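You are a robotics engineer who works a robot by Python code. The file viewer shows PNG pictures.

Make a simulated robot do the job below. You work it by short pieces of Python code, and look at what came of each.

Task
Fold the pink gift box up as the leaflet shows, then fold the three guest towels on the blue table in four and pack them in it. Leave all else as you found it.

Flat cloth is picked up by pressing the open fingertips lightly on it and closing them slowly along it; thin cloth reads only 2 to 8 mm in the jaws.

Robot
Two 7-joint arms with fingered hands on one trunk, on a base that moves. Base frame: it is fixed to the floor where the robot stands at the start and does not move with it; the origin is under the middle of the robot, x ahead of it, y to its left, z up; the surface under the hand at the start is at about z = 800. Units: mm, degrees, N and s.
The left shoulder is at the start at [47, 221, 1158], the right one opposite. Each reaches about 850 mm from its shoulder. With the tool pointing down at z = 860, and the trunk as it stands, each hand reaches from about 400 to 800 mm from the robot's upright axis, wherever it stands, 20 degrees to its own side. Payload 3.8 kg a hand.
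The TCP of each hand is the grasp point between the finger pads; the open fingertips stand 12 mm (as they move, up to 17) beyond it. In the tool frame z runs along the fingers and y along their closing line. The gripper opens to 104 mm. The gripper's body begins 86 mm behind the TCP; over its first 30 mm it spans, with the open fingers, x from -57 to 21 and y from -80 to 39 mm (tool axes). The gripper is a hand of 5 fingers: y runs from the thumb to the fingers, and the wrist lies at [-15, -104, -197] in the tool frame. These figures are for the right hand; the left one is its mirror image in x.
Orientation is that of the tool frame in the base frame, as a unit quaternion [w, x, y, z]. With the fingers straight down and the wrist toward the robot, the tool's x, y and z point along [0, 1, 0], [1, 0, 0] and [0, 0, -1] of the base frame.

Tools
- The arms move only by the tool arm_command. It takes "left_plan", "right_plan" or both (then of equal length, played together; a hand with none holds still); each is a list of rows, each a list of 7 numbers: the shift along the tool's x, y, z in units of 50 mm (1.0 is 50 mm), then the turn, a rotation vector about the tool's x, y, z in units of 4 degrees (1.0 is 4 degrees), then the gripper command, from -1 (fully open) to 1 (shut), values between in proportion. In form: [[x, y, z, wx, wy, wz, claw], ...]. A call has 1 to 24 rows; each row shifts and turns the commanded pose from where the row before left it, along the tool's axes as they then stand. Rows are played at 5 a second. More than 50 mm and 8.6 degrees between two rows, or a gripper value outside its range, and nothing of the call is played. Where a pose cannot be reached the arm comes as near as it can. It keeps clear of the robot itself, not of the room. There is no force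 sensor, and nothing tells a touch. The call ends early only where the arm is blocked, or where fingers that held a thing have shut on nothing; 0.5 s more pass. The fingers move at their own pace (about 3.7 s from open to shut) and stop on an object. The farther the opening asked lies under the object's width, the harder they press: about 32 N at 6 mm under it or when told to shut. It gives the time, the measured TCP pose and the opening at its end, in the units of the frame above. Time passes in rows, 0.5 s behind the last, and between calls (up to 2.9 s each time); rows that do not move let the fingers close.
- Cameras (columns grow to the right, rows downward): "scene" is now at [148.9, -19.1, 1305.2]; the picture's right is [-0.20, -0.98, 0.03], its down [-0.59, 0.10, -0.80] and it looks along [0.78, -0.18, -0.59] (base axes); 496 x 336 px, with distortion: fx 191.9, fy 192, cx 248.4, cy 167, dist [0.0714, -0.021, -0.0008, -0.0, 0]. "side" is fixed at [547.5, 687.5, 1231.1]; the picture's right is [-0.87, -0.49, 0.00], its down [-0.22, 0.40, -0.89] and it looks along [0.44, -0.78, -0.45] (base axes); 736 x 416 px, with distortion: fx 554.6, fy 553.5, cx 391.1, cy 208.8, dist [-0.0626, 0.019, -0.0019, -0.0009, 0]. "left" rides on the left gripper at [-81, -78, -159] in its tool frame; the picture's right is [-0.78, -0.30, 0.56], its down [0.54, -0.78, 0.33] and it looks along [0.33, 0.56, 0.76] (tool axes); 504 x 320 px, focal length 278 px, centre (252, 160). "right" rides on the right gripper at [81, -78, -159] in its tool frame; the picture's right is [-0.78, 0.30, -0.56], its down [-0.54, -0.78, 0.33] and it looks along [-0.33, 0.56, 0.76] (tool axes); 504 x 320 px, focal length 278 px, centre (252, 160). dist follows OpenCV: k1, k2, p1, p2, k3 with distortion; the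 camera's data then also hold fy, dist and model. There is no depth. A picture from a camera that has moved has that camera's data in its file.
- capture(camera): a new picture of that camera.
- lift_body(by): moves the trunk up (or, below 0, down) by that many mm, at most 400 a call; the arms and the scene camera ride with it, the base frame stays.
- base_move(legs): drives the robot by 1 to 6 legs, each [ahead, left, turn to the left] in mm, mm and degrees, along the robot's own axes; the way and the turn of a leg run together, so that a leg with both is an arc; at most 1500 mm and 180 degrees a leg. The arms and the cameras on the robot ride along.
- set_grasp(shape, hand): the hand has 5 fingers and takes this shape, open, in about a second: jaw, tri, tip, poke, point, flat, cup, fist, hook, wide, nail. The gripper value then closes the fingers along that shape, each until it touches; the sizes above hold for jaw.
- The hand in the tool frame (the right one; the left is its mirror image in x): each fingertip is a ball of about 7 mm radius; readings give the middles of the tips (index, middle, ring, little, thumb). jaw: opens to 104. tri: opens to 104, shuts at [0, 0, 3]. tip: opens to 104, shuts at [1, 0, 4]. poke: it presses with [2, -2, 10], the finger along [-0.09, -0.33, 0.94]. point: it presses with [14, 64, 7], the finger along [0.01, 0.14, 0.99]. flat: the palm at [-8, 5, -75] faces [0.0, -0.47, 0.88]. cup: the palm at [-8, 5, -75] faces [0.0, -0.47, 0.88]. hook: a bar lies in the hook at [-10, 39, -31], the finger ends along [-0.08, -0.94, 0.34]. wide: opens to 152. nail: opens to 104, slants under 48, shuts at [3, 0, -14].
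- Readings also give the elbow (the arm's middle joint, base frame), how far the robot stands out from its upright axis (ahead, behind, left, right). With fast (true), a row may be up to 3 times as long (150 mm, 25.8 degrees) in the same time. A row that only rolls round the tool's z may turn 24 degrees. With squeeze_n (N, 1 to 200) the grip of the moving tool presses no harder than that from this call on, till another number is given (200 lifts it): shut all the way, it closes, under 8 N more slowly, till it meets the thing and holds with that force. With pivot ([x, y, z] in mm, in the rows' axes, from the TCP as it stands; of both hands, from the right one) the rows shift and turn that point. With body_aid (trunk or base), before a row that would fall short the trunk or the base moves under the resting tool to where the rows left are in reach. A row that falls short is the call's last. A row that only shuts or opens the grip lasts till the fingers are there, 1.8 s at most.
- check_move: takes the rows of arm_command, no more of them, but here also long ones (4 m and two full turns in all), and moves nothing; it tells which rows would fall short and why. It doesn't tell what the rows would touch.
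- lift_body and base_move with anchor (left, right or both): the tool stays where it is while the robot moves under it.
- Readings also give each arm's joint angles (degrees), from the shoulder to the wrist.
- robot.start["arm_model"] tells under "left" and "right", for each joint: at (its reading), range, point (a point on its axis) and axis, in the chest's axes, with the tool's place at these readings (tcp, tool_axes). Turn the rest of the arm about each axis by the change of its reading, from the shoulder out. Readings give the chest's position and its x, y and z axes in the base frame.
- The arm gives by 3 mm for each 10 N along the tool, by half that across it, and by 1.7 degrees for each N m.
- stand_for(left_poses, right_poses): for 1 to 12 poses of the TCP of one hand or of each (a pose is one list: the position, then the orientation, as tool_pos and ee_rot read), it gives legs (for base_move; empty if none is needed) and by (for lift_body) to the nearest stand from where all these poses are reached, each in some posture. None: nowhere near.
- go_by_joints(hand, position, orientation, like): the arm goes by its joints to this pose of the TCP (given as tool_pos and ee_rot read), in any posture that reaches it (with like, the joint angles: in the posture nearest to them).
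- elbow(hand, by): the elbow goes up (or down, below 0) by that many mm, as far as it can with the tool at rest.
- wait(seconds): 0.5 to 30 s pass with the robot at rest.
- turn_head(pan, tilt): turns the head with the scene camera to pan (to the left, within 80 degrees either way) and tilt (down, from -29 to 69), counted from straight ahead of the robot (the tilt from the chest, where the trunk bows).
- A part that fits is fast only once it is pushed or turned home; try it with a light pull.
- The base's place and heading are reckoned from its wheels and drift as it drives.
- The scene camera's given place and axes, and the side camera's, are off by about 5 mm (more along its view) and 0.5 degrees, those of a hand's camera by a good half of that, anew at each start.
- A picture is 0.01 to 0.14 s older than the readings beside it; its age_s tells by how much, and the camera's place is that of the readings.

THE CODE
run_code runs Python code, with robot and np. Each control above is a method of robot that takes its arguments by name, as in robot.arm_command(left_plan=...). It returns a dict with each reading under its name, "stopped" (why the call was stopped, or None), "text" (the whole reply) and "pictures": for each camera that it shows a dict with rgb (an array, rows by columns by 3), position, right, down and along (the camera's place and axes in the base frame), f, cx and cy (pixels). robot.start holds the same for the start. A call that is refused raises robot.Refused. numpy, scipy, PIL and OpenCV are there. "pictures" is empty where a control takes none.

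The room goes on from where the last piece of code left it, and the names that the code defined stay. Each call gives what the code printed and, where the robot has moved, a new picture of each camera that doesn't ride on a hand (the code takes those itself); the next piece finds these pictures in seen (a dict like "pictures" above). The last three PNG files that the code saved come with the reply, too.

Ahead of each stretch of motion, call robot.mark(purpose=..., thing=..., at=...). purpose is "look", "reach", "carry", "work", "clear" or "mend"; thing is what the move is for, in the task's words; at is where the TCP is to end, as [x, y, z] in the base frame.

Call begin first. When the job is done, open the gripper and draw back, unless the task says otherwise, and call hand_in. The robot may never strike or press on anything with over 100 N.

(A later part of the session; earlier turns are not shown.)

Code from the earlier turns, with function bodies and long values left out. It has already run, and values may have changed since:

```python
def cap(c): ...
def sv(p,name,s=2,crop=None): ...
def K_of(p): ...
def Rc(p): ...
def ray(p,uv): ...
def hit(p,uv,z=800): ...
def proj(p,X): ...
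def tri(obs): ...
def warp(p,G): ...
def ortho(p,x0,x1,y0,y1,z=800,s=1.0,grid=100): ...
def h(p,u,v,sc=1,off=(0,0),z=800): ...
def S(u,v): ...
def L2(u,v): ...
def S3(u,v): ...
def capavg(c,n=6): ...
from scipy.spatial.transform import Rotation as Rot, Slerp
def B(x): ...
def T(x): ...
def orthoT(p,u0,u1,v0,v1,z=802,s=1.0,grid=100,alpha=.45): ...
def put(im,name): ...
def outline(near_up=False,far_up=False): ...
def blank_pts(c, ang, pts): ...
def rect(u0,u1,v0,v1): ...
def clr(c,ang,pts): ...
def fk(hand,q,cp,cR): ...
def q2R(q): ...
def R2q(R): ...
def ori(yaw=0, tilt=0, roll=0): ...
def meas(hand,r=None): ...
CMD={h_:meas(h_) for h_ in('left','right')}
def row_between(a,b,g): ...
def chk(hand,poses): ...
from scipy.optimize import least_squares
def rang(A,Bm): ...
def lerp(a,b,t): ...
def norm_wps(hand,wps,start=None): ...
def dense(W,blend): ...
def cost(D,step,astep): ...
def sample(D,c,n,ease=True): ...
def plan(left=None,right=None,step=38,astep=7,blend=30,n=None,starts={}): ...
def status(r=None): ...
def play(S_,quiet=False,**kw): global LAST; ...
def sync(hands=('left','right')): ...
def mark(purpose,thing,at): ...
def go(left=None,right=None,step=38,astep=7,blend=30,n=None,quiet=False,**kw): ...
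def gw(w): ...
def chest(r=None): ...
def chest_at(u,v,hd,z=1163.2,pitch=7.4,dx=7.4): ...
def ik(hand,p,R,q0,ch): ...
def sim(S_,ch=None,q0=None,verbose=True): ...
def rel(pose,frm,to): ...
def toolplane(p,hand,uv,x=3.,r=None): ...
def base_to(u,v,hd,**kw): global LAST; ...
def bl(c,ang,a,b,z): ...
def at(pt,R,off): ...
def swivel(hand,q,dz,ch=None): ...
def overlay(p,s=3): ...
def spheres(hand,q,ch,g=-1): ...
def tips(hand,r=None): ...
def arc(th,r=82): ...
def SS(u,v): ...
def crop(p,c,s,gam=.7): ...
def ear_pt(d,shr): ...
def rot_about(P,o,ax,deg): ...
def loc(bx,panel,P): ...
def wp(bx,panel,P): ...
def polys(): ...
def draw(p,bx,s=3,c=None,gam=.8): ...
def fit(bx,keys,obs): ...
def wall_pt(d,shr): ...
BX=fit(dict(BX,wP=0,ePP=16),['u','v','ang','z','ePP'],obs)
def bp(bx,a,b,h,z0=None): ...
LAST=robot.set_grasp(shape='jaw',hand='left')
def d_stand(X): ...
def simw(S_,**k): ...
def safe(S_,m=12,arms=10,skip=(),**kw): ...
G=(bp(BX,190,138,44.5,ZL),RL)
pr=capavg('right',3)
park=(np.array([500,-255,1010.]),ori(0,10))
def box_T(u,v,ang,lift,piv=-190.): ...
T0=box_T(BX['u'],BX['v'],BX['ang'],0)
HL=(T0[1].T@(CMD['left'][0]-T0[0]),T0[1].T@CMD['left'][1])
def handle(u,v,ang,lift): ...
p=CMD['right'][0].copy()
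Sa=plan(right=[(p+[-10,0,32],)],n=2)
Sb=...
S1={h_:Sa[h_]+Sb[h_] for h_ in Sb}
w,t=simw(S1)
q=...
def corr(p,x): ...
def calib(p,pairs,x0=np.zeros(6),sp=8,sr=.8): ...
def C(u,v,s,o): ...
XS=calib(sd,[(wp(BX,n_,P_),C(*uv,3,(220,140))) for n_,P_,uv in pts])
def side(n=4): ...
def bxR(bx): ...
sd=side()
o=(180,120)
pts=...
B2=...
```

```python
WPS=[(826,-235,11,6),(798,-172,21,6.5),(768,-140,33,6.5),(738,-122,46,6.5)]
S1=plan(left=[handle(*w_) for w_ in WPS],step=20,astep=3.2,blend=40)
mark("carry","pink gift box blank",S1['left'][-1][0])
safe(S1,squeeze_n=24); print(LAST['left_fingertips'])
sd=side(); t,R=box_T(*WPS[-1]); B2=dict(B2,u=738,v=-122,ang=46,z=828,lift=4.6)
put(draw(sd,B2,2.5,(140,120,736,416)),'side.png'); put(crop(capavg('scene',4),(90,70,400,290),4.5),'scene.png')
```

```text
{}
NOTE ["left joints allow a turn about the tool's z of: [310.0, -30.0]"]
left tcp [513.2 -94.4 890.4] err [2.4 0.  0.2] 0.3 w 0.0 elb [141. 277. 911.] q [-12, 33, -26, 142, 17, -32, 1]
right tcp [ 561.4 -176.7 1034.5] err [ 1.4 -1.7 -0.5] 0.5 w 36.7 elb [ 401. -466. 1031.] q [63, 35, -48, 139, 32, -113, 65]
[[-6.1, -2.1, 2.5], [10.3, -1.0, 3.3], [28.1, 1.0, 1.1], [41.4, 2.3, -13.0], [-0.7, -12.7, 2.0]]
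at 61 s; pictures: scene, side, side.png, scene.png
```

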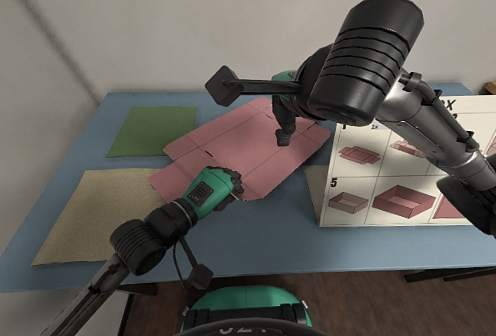

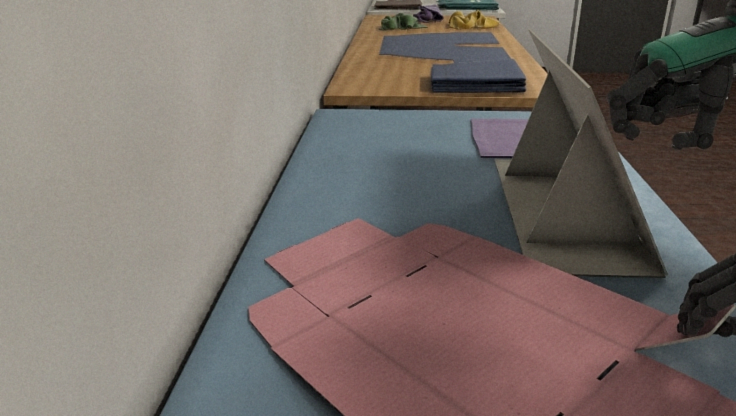

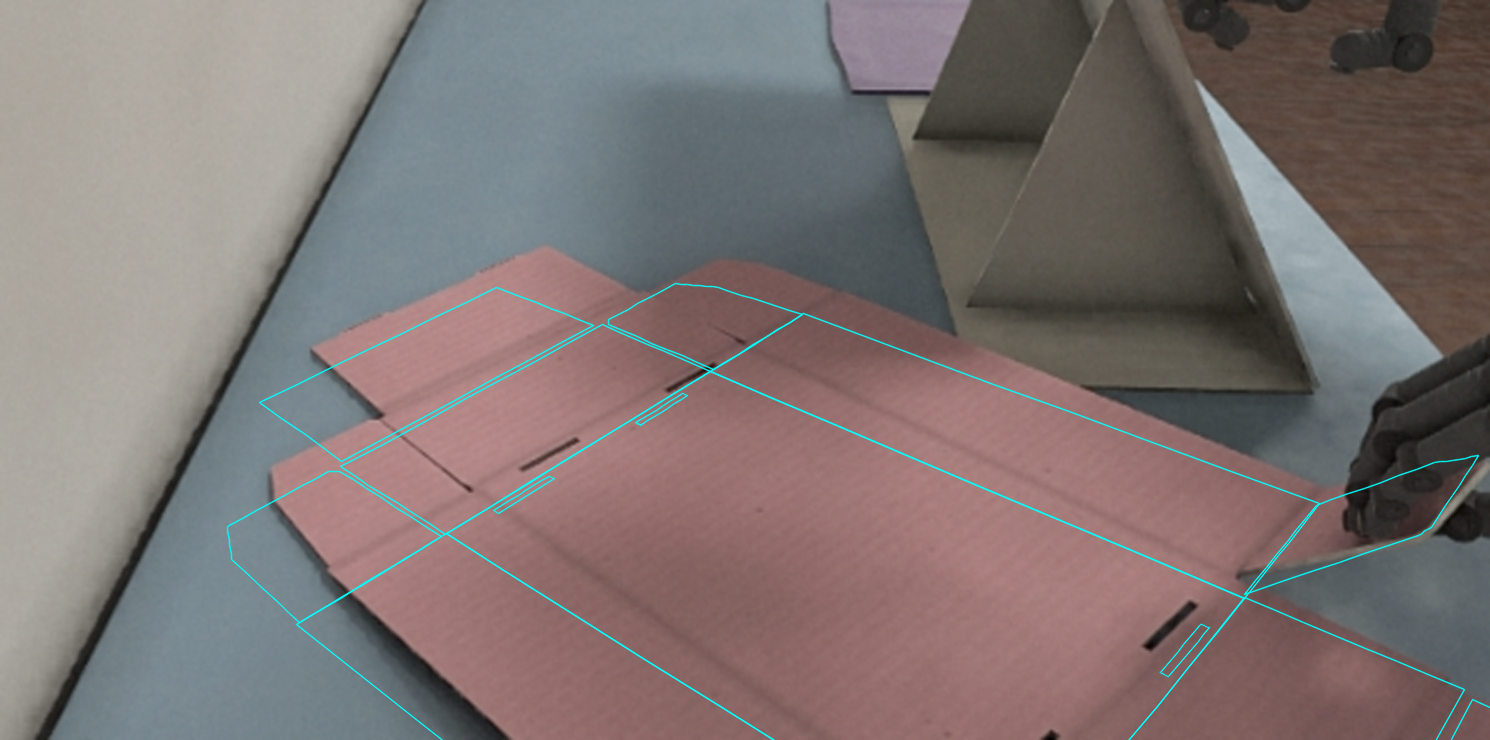

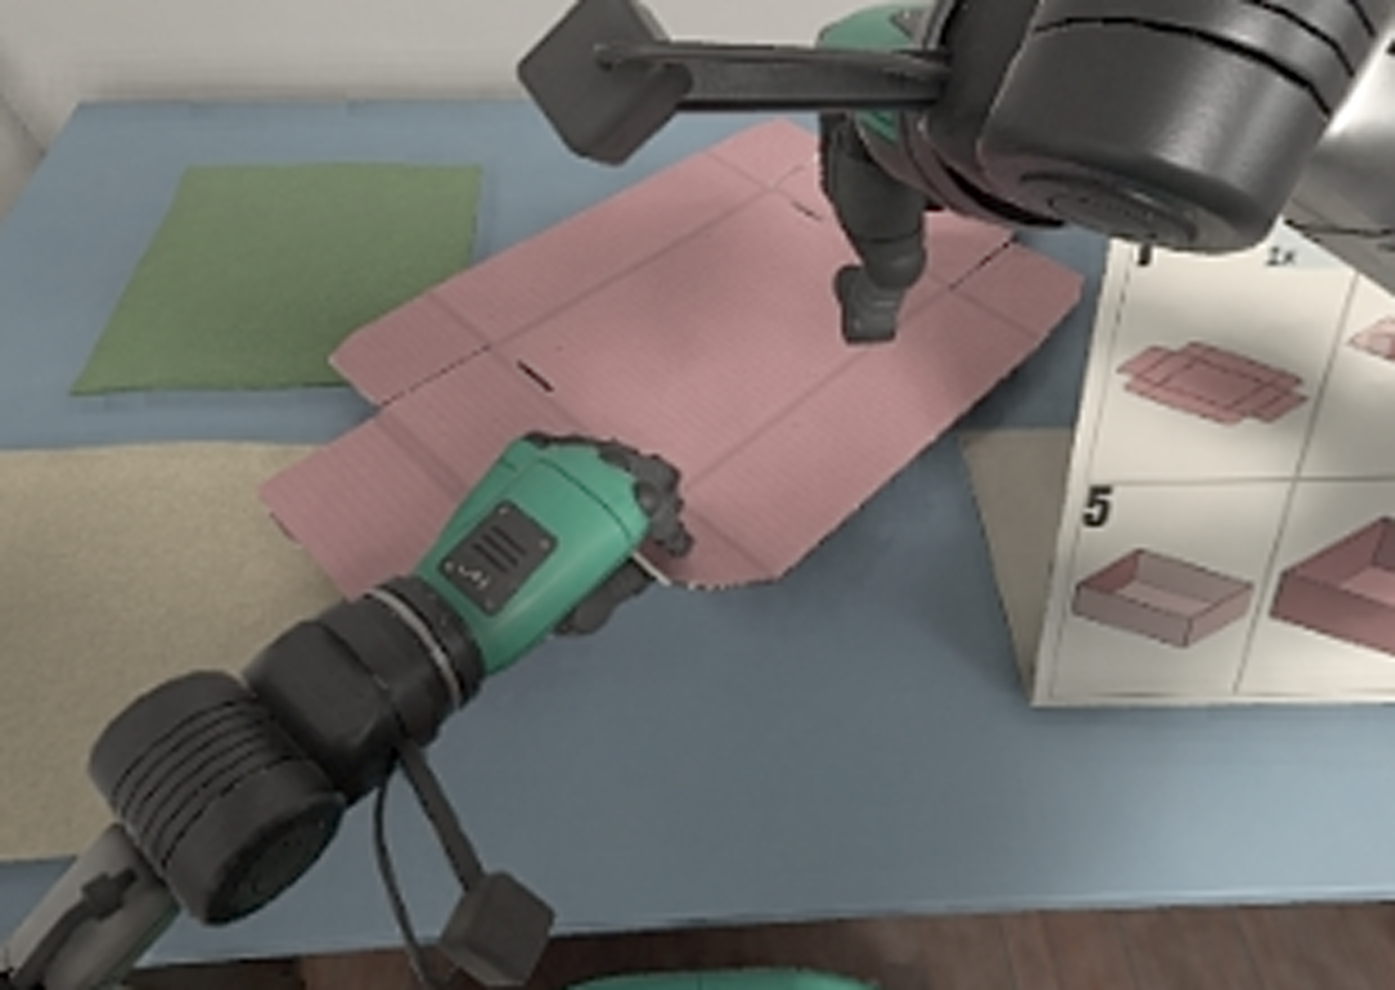

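```python
o=(140,120)
pts=[('b',(142.7,30.5),(1147,647)),('b',(142.7,66.5),(1194,604)),('b',(142.7,-30.5),(1055,733)),('b',(-142.7,-66.5),(521,469)),('b',(-142.7,-30.5),(578,439)),('b',(-142.7,30.5),(667,390)),('b',(-142.7,66.5),(715,365)),
('iM',(-321,-86),(311,349)),('iM',(-321,86),(547,246)),('wM',(-148,-175),(328,568)),('eMM',(-234.5,-158),(272,467)),('b',(148,94.5),(1240,574))]
B2=fit(B2,['u','v','ang','z','lift','roll'],[(sd,n_,P_,C(*uv,2.5,o)) for n_,P_,uv in pts])
for nm,P_ in(('eMP',(234,-158)),('iP',(321,-86)),('wP',(0,175)),('wP',(-148,175)),('wM',(0,-175)),('wM',(-148,-175))): print(nm,P_,wp(B2,nm,P_).round())
cmdL=CMD['left']
mark("carry","pink gift box blank",CMD['left'][0])
base_to(-200,-95,0,anchor='left')
print(LAST['text'][:0],LAST['chest position'])
sd=side(); put(draw(sd,B2,2.5,(140,120,736,416)),'side.png')
sc=capavg('scene',4); put(draw(sc,B2,4,(90,40,400,290)),'scene.png')
```

```text
{'u': 733.3, 'v': -146.8, 'ang': 41.1, 'z': 827.4, 'lift': 4.1, 'roll': 3.1} res px [0.8 0.4 0.9 1.  1.3 1.3 2.  2.9 1.9 1.  1.9 0.6]
eMP (234, -158) [698. 133. 836.]
iP (321, -86) [587. 151. 846.]
wP (0, 175) [ 602. -262.  837.]
wP (-148, 175) [ 699. -373.  826.]
wM (0, -175) [865. -31. 818.]
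wM (-148, -175) [ 962. -143.  807.]
leg [-345.4   -7.8] 1.3
base [-201.2  -94.6    0. ] -0.2 None [750.0, 380.0, 360.0, 440.0]
left tcp [510.7 -96.2 889.5] err [0. 0. 0.] 0.0 w 0.0 elb [ 72. 188. 983.] q [56, 16, -44, 62, 83, -24, -44]
right tcp [ 216.6 -171.1 1034. ] err [0. 0. 0.] 0.0 w 36.7 elb [  62. -464. 1031.] q [63, 35, -48, 139, 32, -113, 65]
 [-129.5, -174.1, 1162.8]
at 68 s; pictures: scene, side, side.png, scene.png
```

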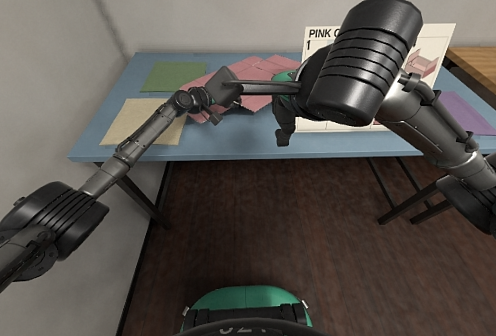

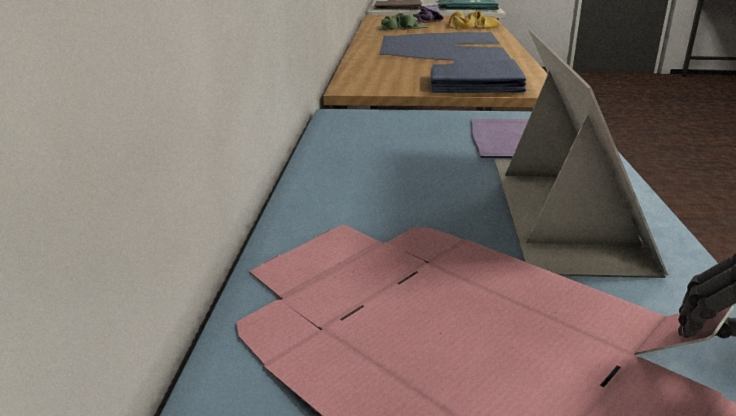

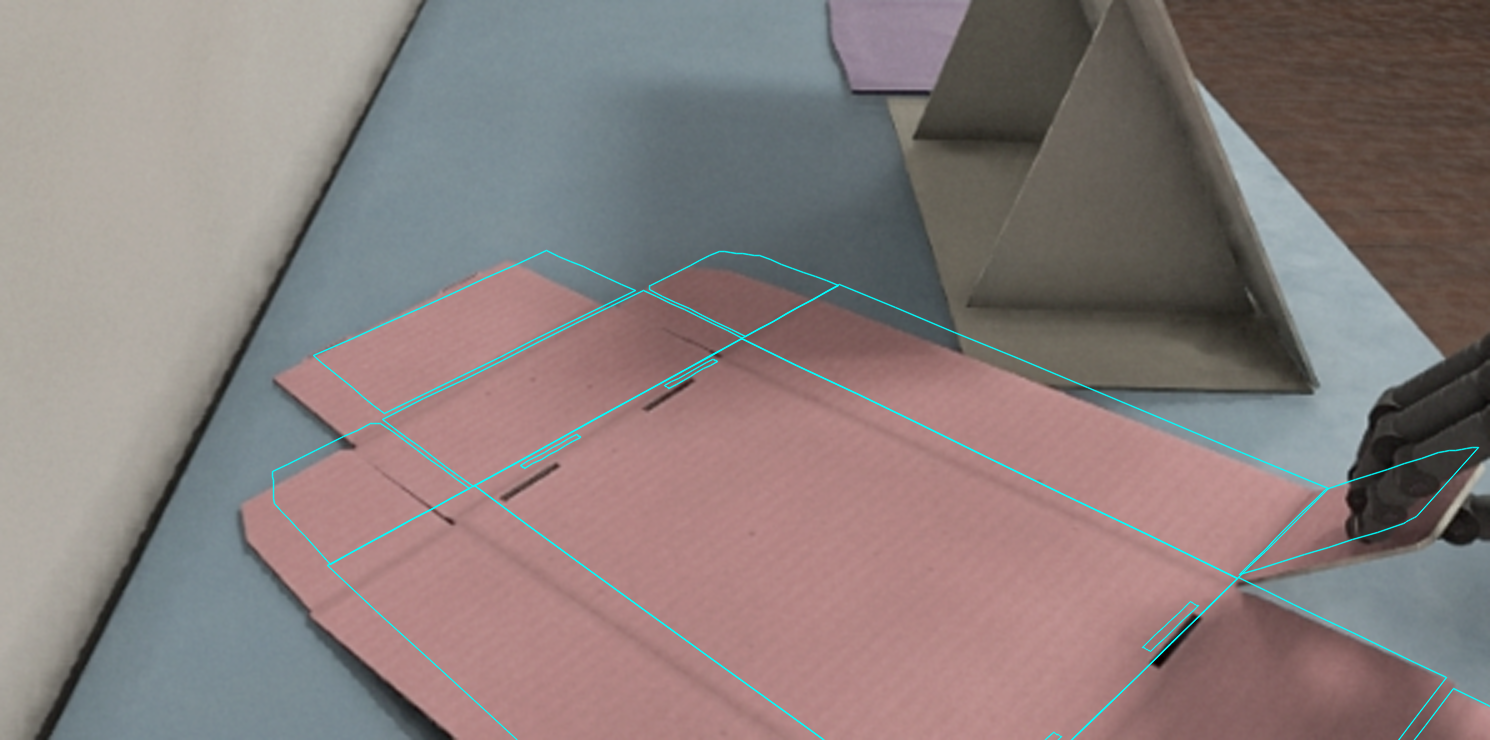

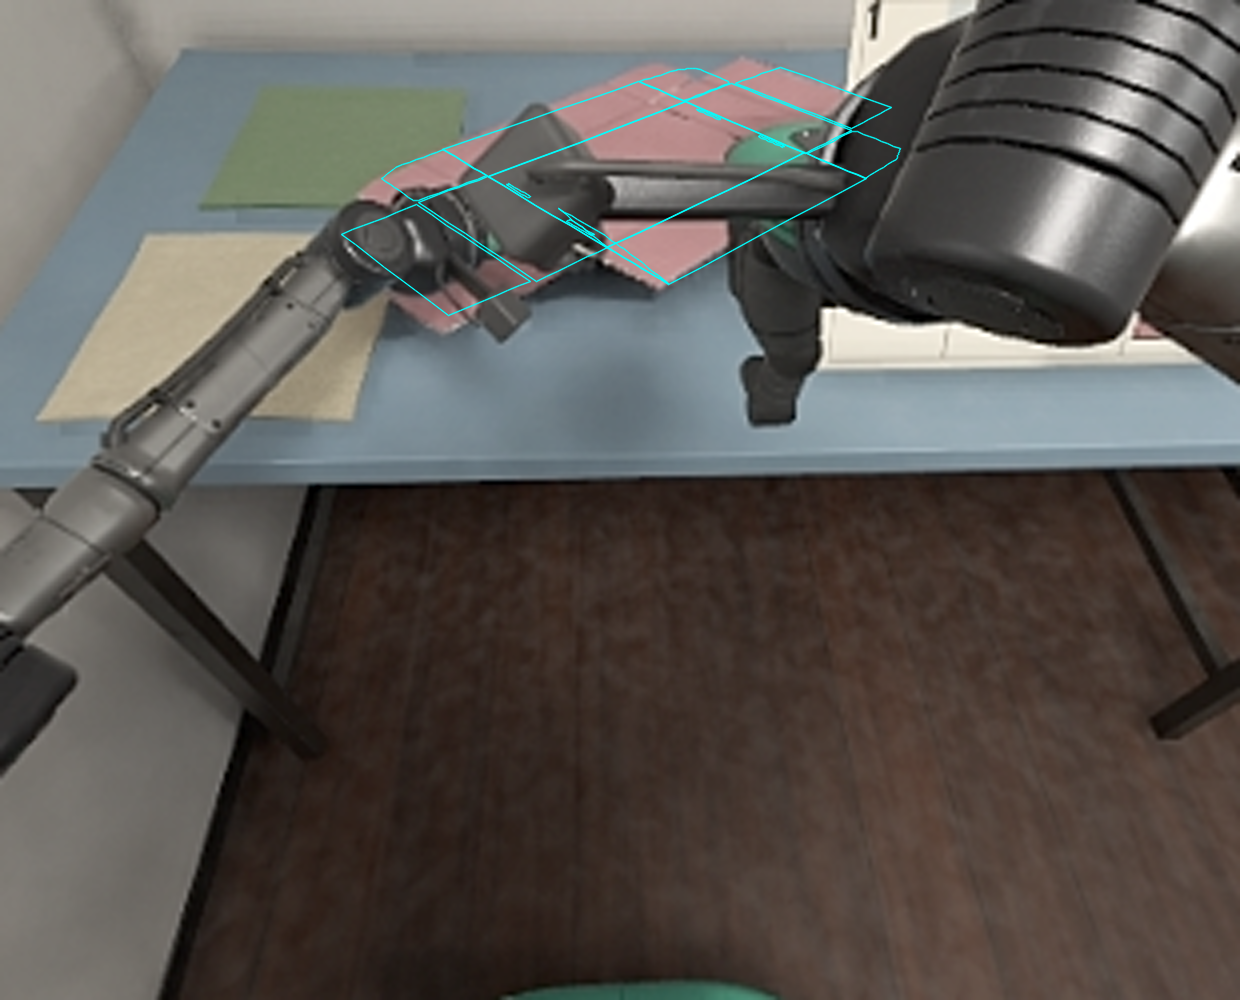

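```python
WPS=[(700,-108,59,7),(652,-100,71,7.3),(590,-100,79,7.6)]
waitR=(np.array([280,-420,930.]),ori(50,30))
S1=plan(left=[handle(*w_) for w_ in WPS],right=[([230,-300,1010],ori(20,20)),waitR],step=24,astep=3.6,blend=40)
mark("carry","pink gift box blank",S1['left'][-1][0])
safe(S1); print(LAST['left_fingertips'])
B2=dict(B2,u=590,v=-100,ang=77,z=828,lift=4.6,roll=2)
sd=side(); put(draw(sd,B2,2.5,(140,120,736,416)),'side.png')
sc=capavg('scene',4); put(draw(sc,B2,6,(110,40,340,220)),'scene.png')
```

```text
16 rows {'left ik': (0, 15, ''), 'left stand': (102, 12, 'fing'), 'left table': (124, 0, 'wrist'), 'left wall': (220, 1, 'upper'), 'right ik': (-32, 4, ''), 'right stand': (169, 15, 'fing'), 'right table': (206, 15, 'knuck'), 'right wall': (553, 0, 'cam'), 'arms': (126, 10, 'cam/fing')}
   left [ 20. -17. -33.  93. -39. -43.  30.] elbow [-73.  27. 894.]
   right [ -0.  52.  17. 104. 108. -61. -57.] elbow [-152. -553.  985.]

Traceback (most recent call last):
  File "code43", line 6, in <module>
    safe(S1); print(LAST['left_fingertips'])
    ~~~~^^^^
  File "code37", line 16, in safe
    if bad: print(t); raise RuntimeError('clearance '+str(bad))
                      ^^^^^^^^^^^^^^^^^^^^^^^^^^^^^^^^^^^^^^^^^
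RuntimeError: clearance {'right ik': (-32, 4, '')}
at 68 s; pictures: none, as the robot has not moved
```

```python
waitR=(np.array([310,-400,900.]),ori(45,30))
S1=plan(left=[handle(*w_) for w_ in WPS],right=[([290,-270,985],ori(12,15)),waitR],step=24,astep=3.6,blend=40)
print(chk('right',S1['right'])[:150]); print(simw(S1)[1])
safe(S1); print(LAST['left_fingertips'])
B2=dict(B2,u=590,v=-100,ang=77,z=828,lift=4.6,roll=2)
sd=side(); put(draw(sd,B2,2.5,(140,120,736,416)),'side.png')
sc=capavg('scene',4); put(draw(sc,B2,6,(110,40,340,220)),'scene.png')
```

```text
every row is in reach
right fingertips at the last pose, as now bent (base frame): [[462.0, -197.0, 926.0], [459.0, -241.0, 939.0], [473.0, -252.0, 94
17 rows {'left ik': (0, 16, ''), 'left stand': (102, 13, 'fing'), 'left table': (124, 0, 'wrist'), 'left wall': (220, 1, 'upper'), 'right ik': (0, 16, ''), 'right stand': (128, 16, 'fing'), 'right table': (169, 16, 'knuck'), 'right wall': (549, 0, 'cam'), 'arms': (113, 3, 'cam/fing')}
   left [ 20. -17. -32.  93. -39. -43.  30.] elbow [-73.  26. 894.]
   right [  2.  61.   2. 102. 113. -43. -58.] elbow [-141. -573. 1017.]

{}
NOTE ["left joints allow a turn about the tool's z of: [230.0, -20.0]", "right joints allow a turn about the tool's z of: [20.0, -140.0]"]
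left tcp [ 386.2 -201.2  898.1] err [ 0.1 -0.2  0.7] 0.2 w 0.0 elb [-17.  92. 901.] q [32, -2, -46, 93, -33, -53, 48]
right tcp [ 309.8 -400.3  900.2] err [-0.2 -0.3  0.2] 0.2 w 36.7 elb [-122. -605. 1118.] q [22, 84, -33, 102, 152, -28, -82]
[[-6.1, -2.1, 2.5], [10.9, -1.8, 3.4], [27.4, -0.2, 0.3], [41.4, 2.3, -13.0], [-1.5, -14.1, 2.3]]
at 72 s; pictures: scene, side, side.png, scene.png
```

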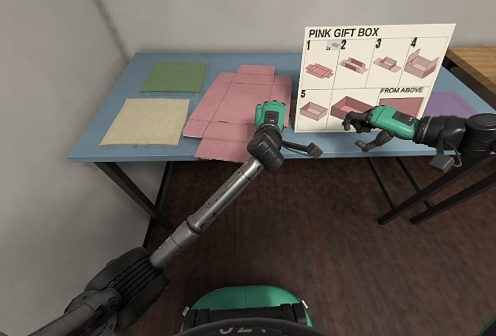

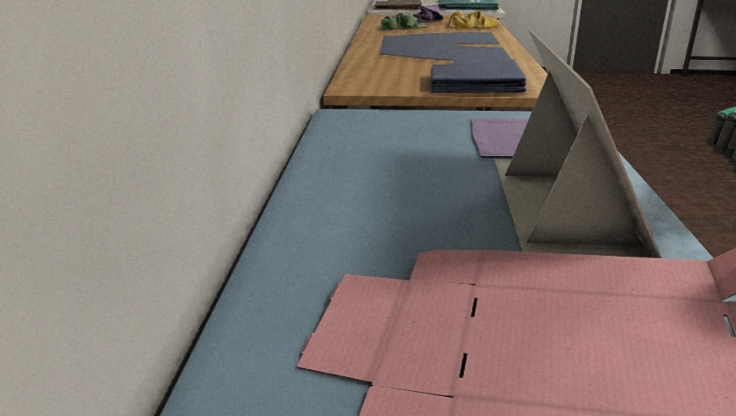

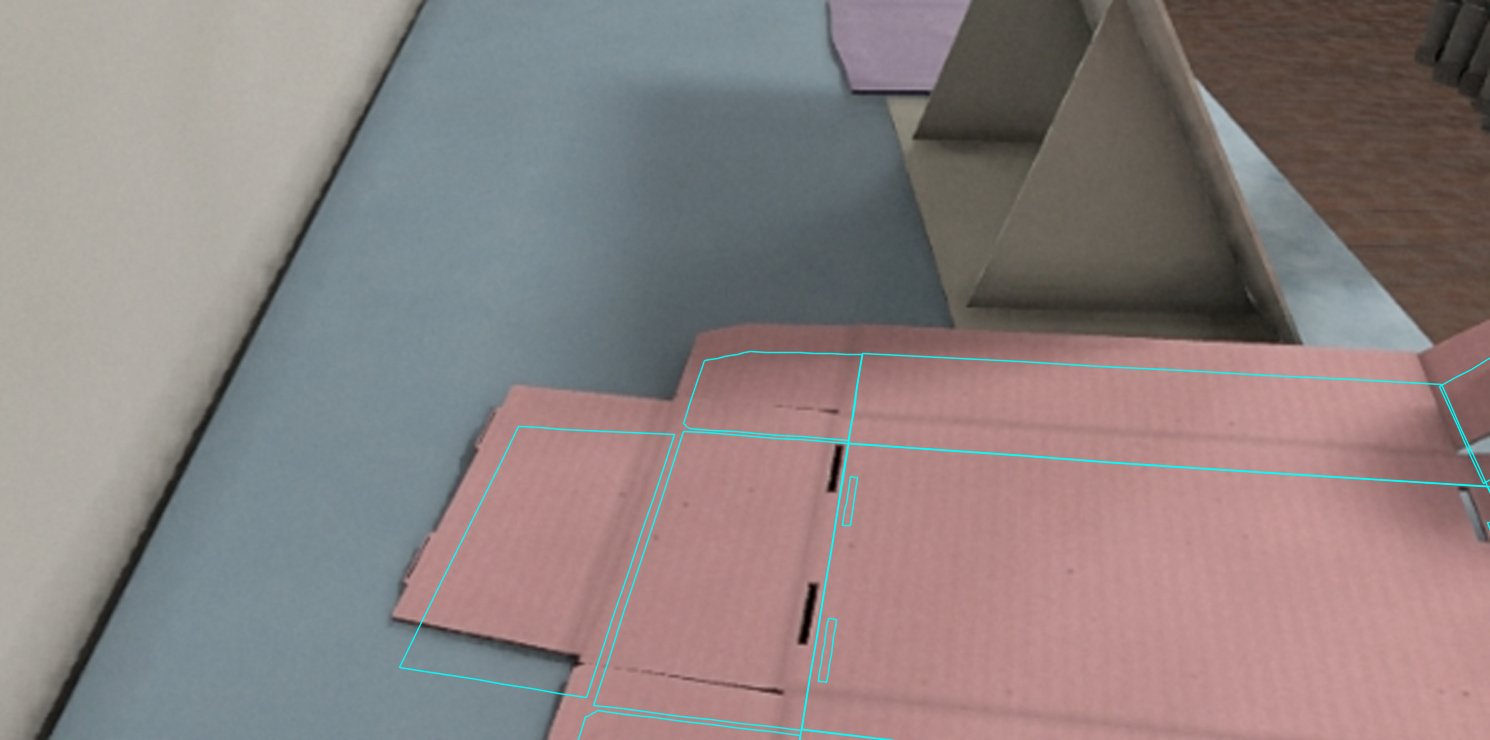

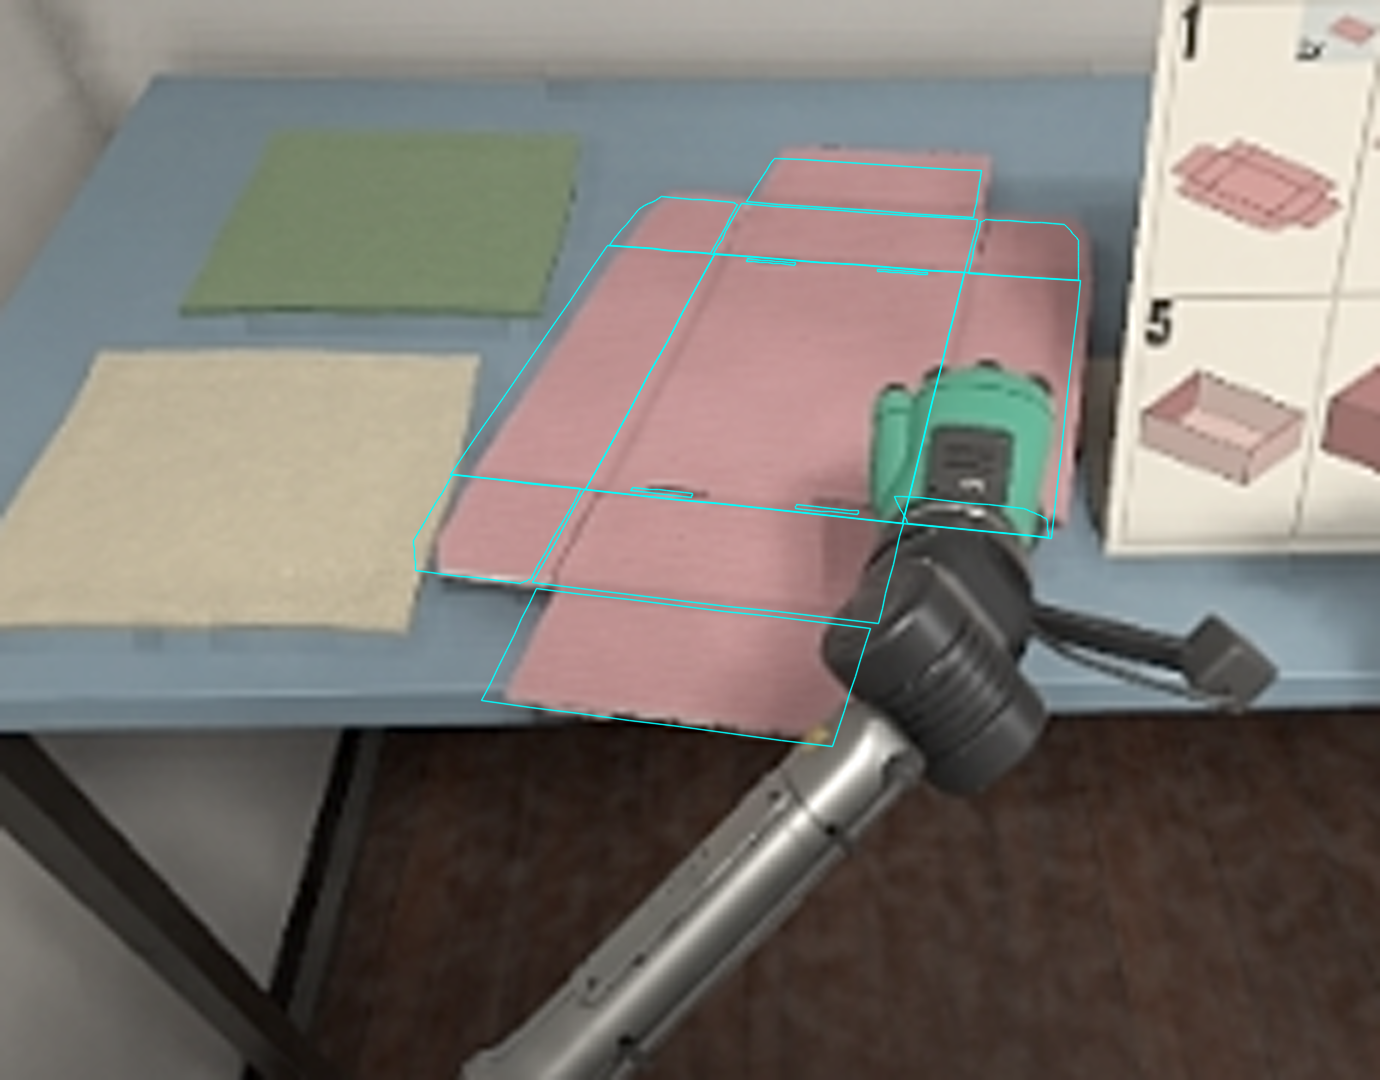

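```python
pts=[('b',(142.7,66.5),(1465,488)),('b',(142.7,30.5),(1484,540)),('b',(-142.7,-66.5),(803,643)),('b',(-142.7,-30.5),(814,584)),('b',(-142.7,30.5),(832,491)),('b',(-142.7,66.5),(840,446)),
('iM',(-321,-86),(393,617)),('iM',(-321,86),(515,385)),('wP',(148,175),(1419,353)),('ePM',(-234.5,158),(698,334)),('b',(-148,-94.5),(782,692))]
B2=fit(B2,['u','v','ang','z','lift','roll'],[(sd,n_,P_,C(*uv,2.5,o)) for n_,P_,uv in pts])
pts=[('iP',(321,-86),(506,696)),('eMP',(234.5,-158),(438,572)),('b',(142.7,-66.5),(648,490)),('b',(142.7,-30.5),(708,496)),('b',(142.7,30.5),(811,501)),('iM',(-321,86),(993,158)),('iM',(-321,-86),(783,149))]
B3=fit(B2,['u','v','ang'],[(sc,n_,P_,C(*uv,6,(110,40))) for n_,P_,uv in pts])
for k,uv in dict(edgeL=(0,700),edgeM=(450,700),edgeR=(1370,682),beige_fr=(408,630),beige_br=(480,355),green_fr=(541,317),stand_fl=(1106,552)).items(): print(k,T(hit(sc,[C(*uv,6,(110,40))],802)).round())
sv(capavg('right',3),'right.png',2.5); sv(capavg('left',3),'left.png',2.5)
```

```text
{'u': 595.5, 'v': -119.0, 'ang': 76.3, 'z': 831.8, 'lift': 4.9, 'roll': 3.1} res px [0.6 0.9 0.7 1.2 0.3 0.7 4.2 4.5 0.7 1.1 0.6]
{'u': 588.6, 'v': -110.0, 'ang': 77.4} res px [0.5 0.5 0.7 0.9 0.6 1.3 1.5]
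edgeL [346. 319. 802.]
edgeM [339.  90. 802.]
edgeR [ 335. -405.  802.]
beige_fr [391. 121. 802.]
beige_br [649. 116. 802.]
green_fr [693.  79. 802.]
stand_fl [ 442. -282.  802.]
at 72 s; pictures: right.png, left.png
```

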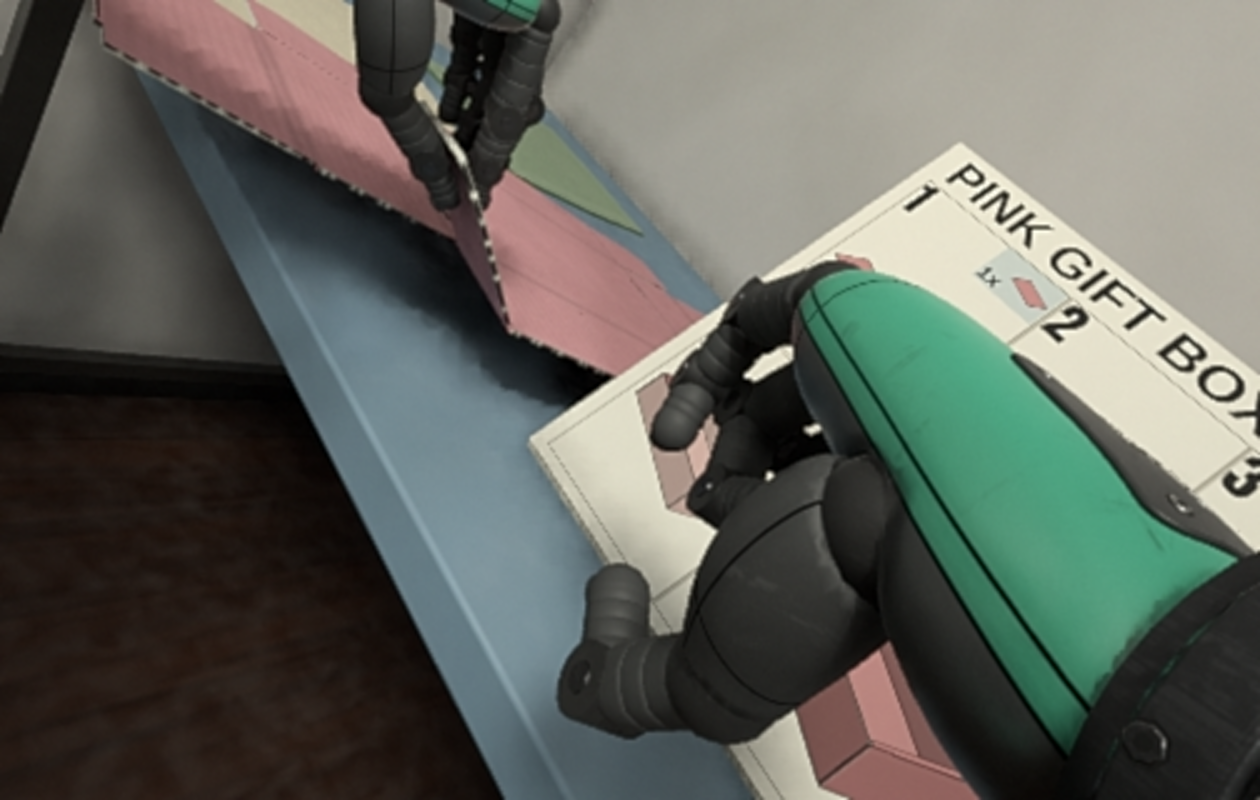

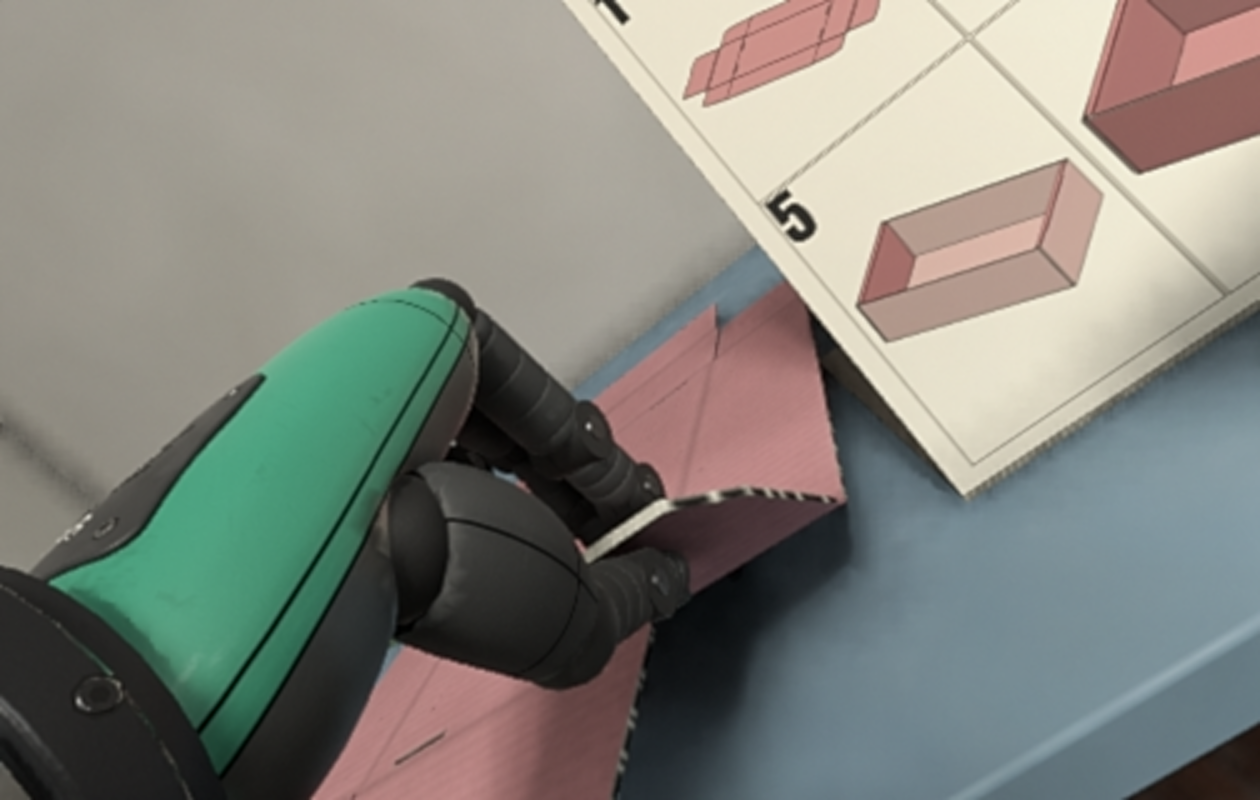

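```python
WPS=[(505,-88,86,6),(455,-78,90,2.5),(439,-76,91,0)]
S1=plan(left=[handle(*w_) for w_ in WPS],step=22,astep=3.6,blend=25)
print(chk('left',S1['left'])[:400]); print(simw(S1)[1])
mark("carry","pink gift box blank",S1['left'][-1][0])
if chk('left',S1['left']).startswith('every'):
    safe(S1); print(LAST['left_fingertips'])
    B2=dict(BX,u=438,v=-84,ang=89,lift=0,roll=0,ePP=45)
    sd=side(); put(draw(sd,B2,2.5,(140,120,736,416)),'side.png')
    sc=capavg('scene',4); put(draw(sc,B2,6,(110,40,340,220)),'scene.png'); pr=capavg('right',3); put(draw(pr,B2,2.5),'right.png')
```

```text
every row is in reach
left fingertips at the last pose, as now bent (base frame): [[327.0, -82.0, 844.0], [318.0, -67.0, 845.0], [310.0, -53.0, 847.0], [296.0, -44.0, 859.0], [317.0, -81.0, 836.0]]
8 rows {'left ik': (0, 7, ''), 'left stand': (113, 0, 'fing'), 'left table': (147, 0, 'wrist'), 'left wall': (289, 7, 'upper'), 'arms': (125, 4, 'cam/cam')}
   left [ 14.  -3. -62.  97. -71. -67.  73.] elbow [-110.   85.  871.]

{}
NOTE ["left joints allow a turn about the tool's z of: [280.0, -20.0]"]
left tcp [ 251.  -217.5  848.1] err [-0.4 -0.2  0.6] 0.2 w 0.0 elb [-81.  98. 875.] q [20, 0, -68, 97, -66, -73, 75]
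right tcp [ 309.6 -400.3  900.3] err [-0.4 -0.3  0.3] 0.1 w 36.7 elb [-122. -605. 1118.] q [22, 84, -33, 103, 152, -28, -82]
[[-6.1, -2.1, 2.5], [10.5, -0.9, 3.3], [28.1, -0.1, 0.2], [41.4, 2.3, -13.0], [-1.5, -14.1, 2.3]]
at 74 s; pictures: scene, side, side.png, scene.png, right.png
```

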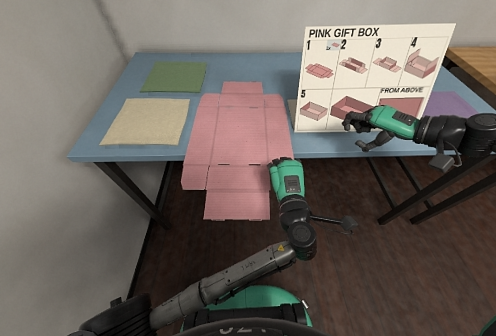

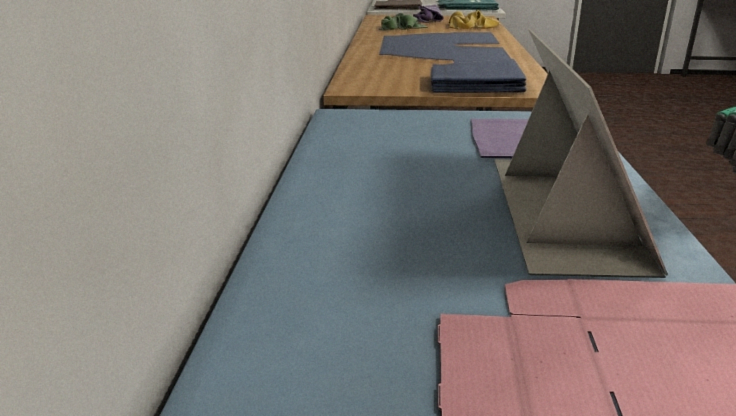

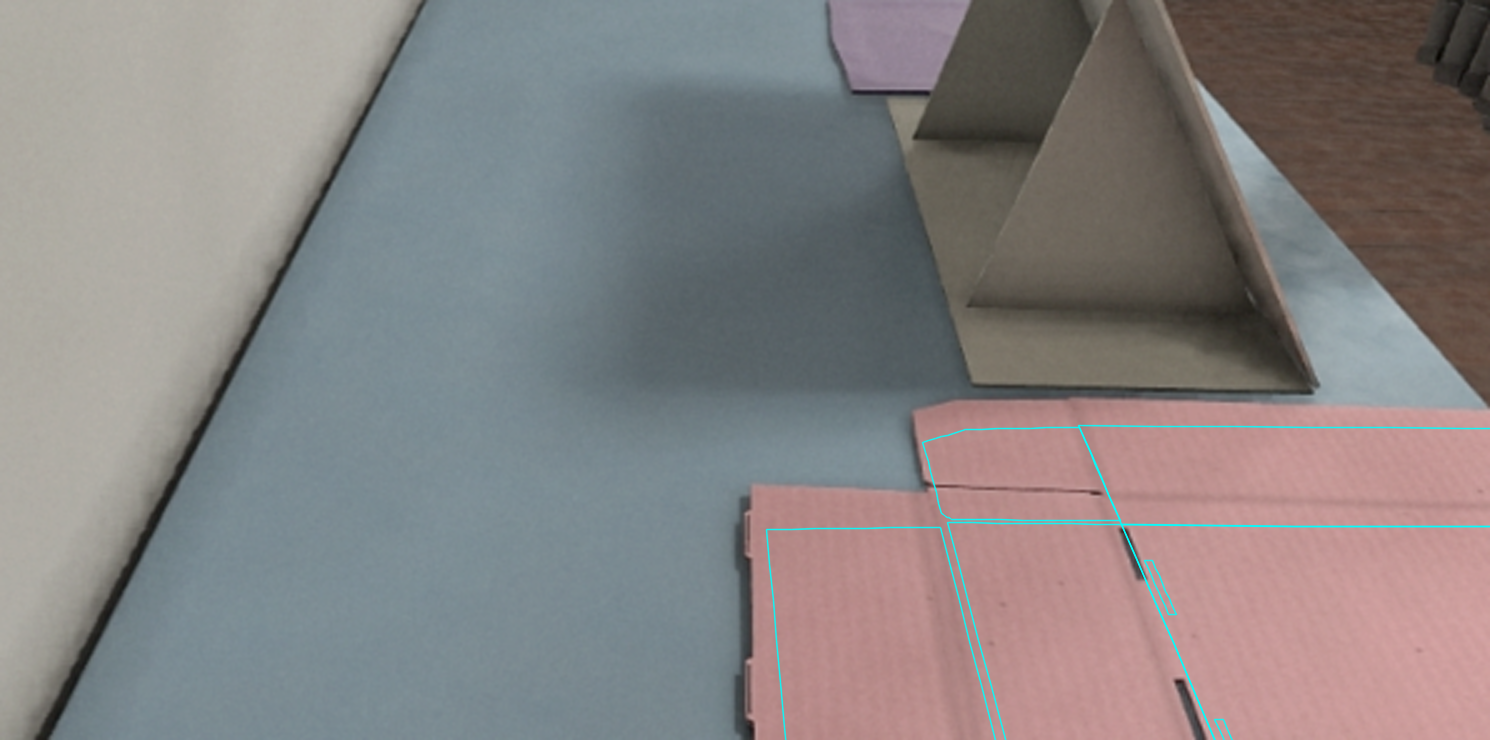

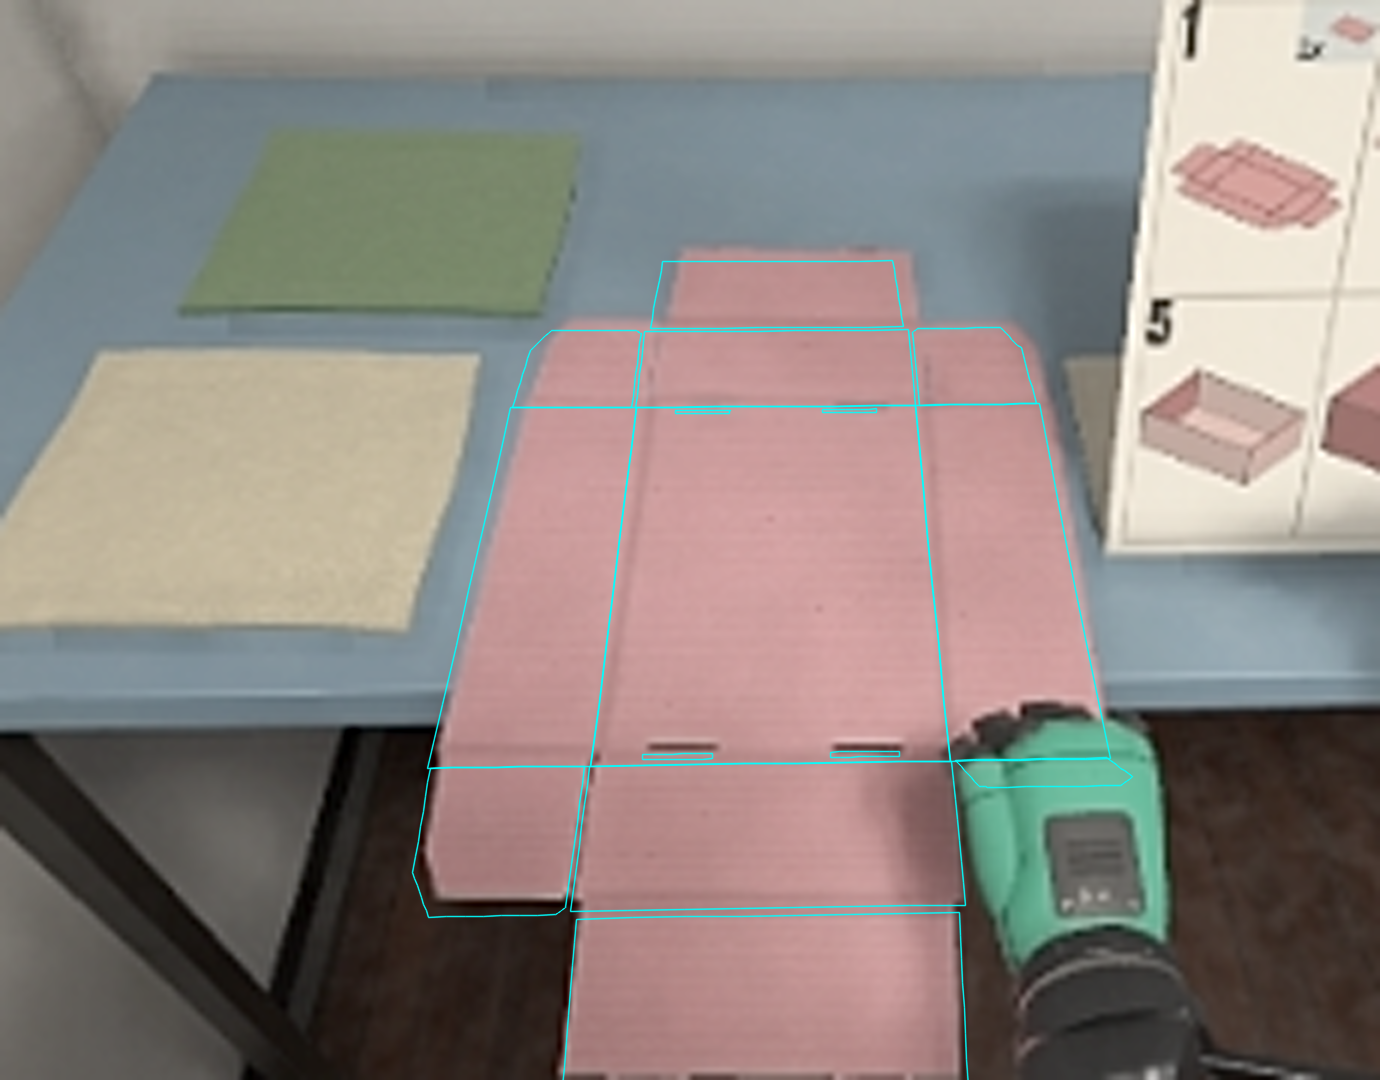

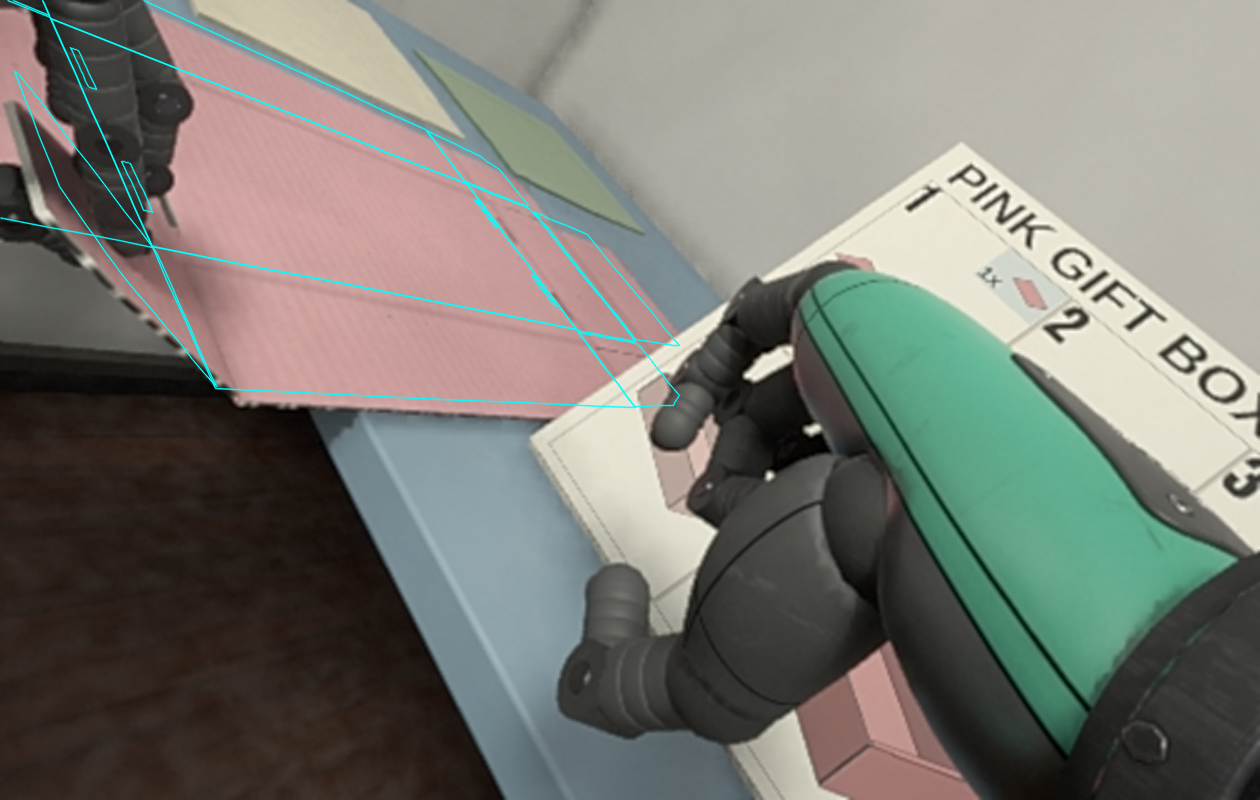

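```python
p,R=CMD['left']
mark("clear","ear of the pink gift box",p+[-40,0,80])
play({'left':[(p,R,gw(70))]*2},True)
B2=dict(BX,u=446,v=-94,ang=89.3,lift=0,roll=0,ePP=20)
HLp=bp(B2,22,-28,24,803); HLR=ori(-48,0)
S1=plan(left=[(p+[-42,0,0],),(p+[-40,10,75],ori(-5,35),gw(90)),([370,-110,905],ori(-35,10),-1),(HLp+[0,0,25],HLR),(HLp,)],step=34)
mark("reach","bottom of the pink gift box",HLp)
safe(S1)
pl=capavg('left',3); pr=capavg('right',3); sc=capavg('scene',4)
put(draw(pl,B2,3),'left.png'); put(draw(pr,B2,3),'right.png')
```

```text
NOTE ["left joints allow a turn about the tool's z of: [280.0, -20.0]"]
{}
NOTE ["left joints allow a turn about the tool's z of: [40.0, -120.0]"]
left tcp [423.9 -65.9 827.1] err [-0.5 -0.1  0.1] 0.1 w 103.4 elb [ 75. 173. 983.] q [56, 13, -40, 68, 49, -66, -19]
right tcp [ 309.6 -400.2  900.4] err [-0.4 -0.2  0.4] 0.1 w 36.7 elb [-122. -605. 1118.] q [22, 84, -33, 103, 152, -28, -82]
at 79 s; pictures: scene, side, left.png, right.png
```

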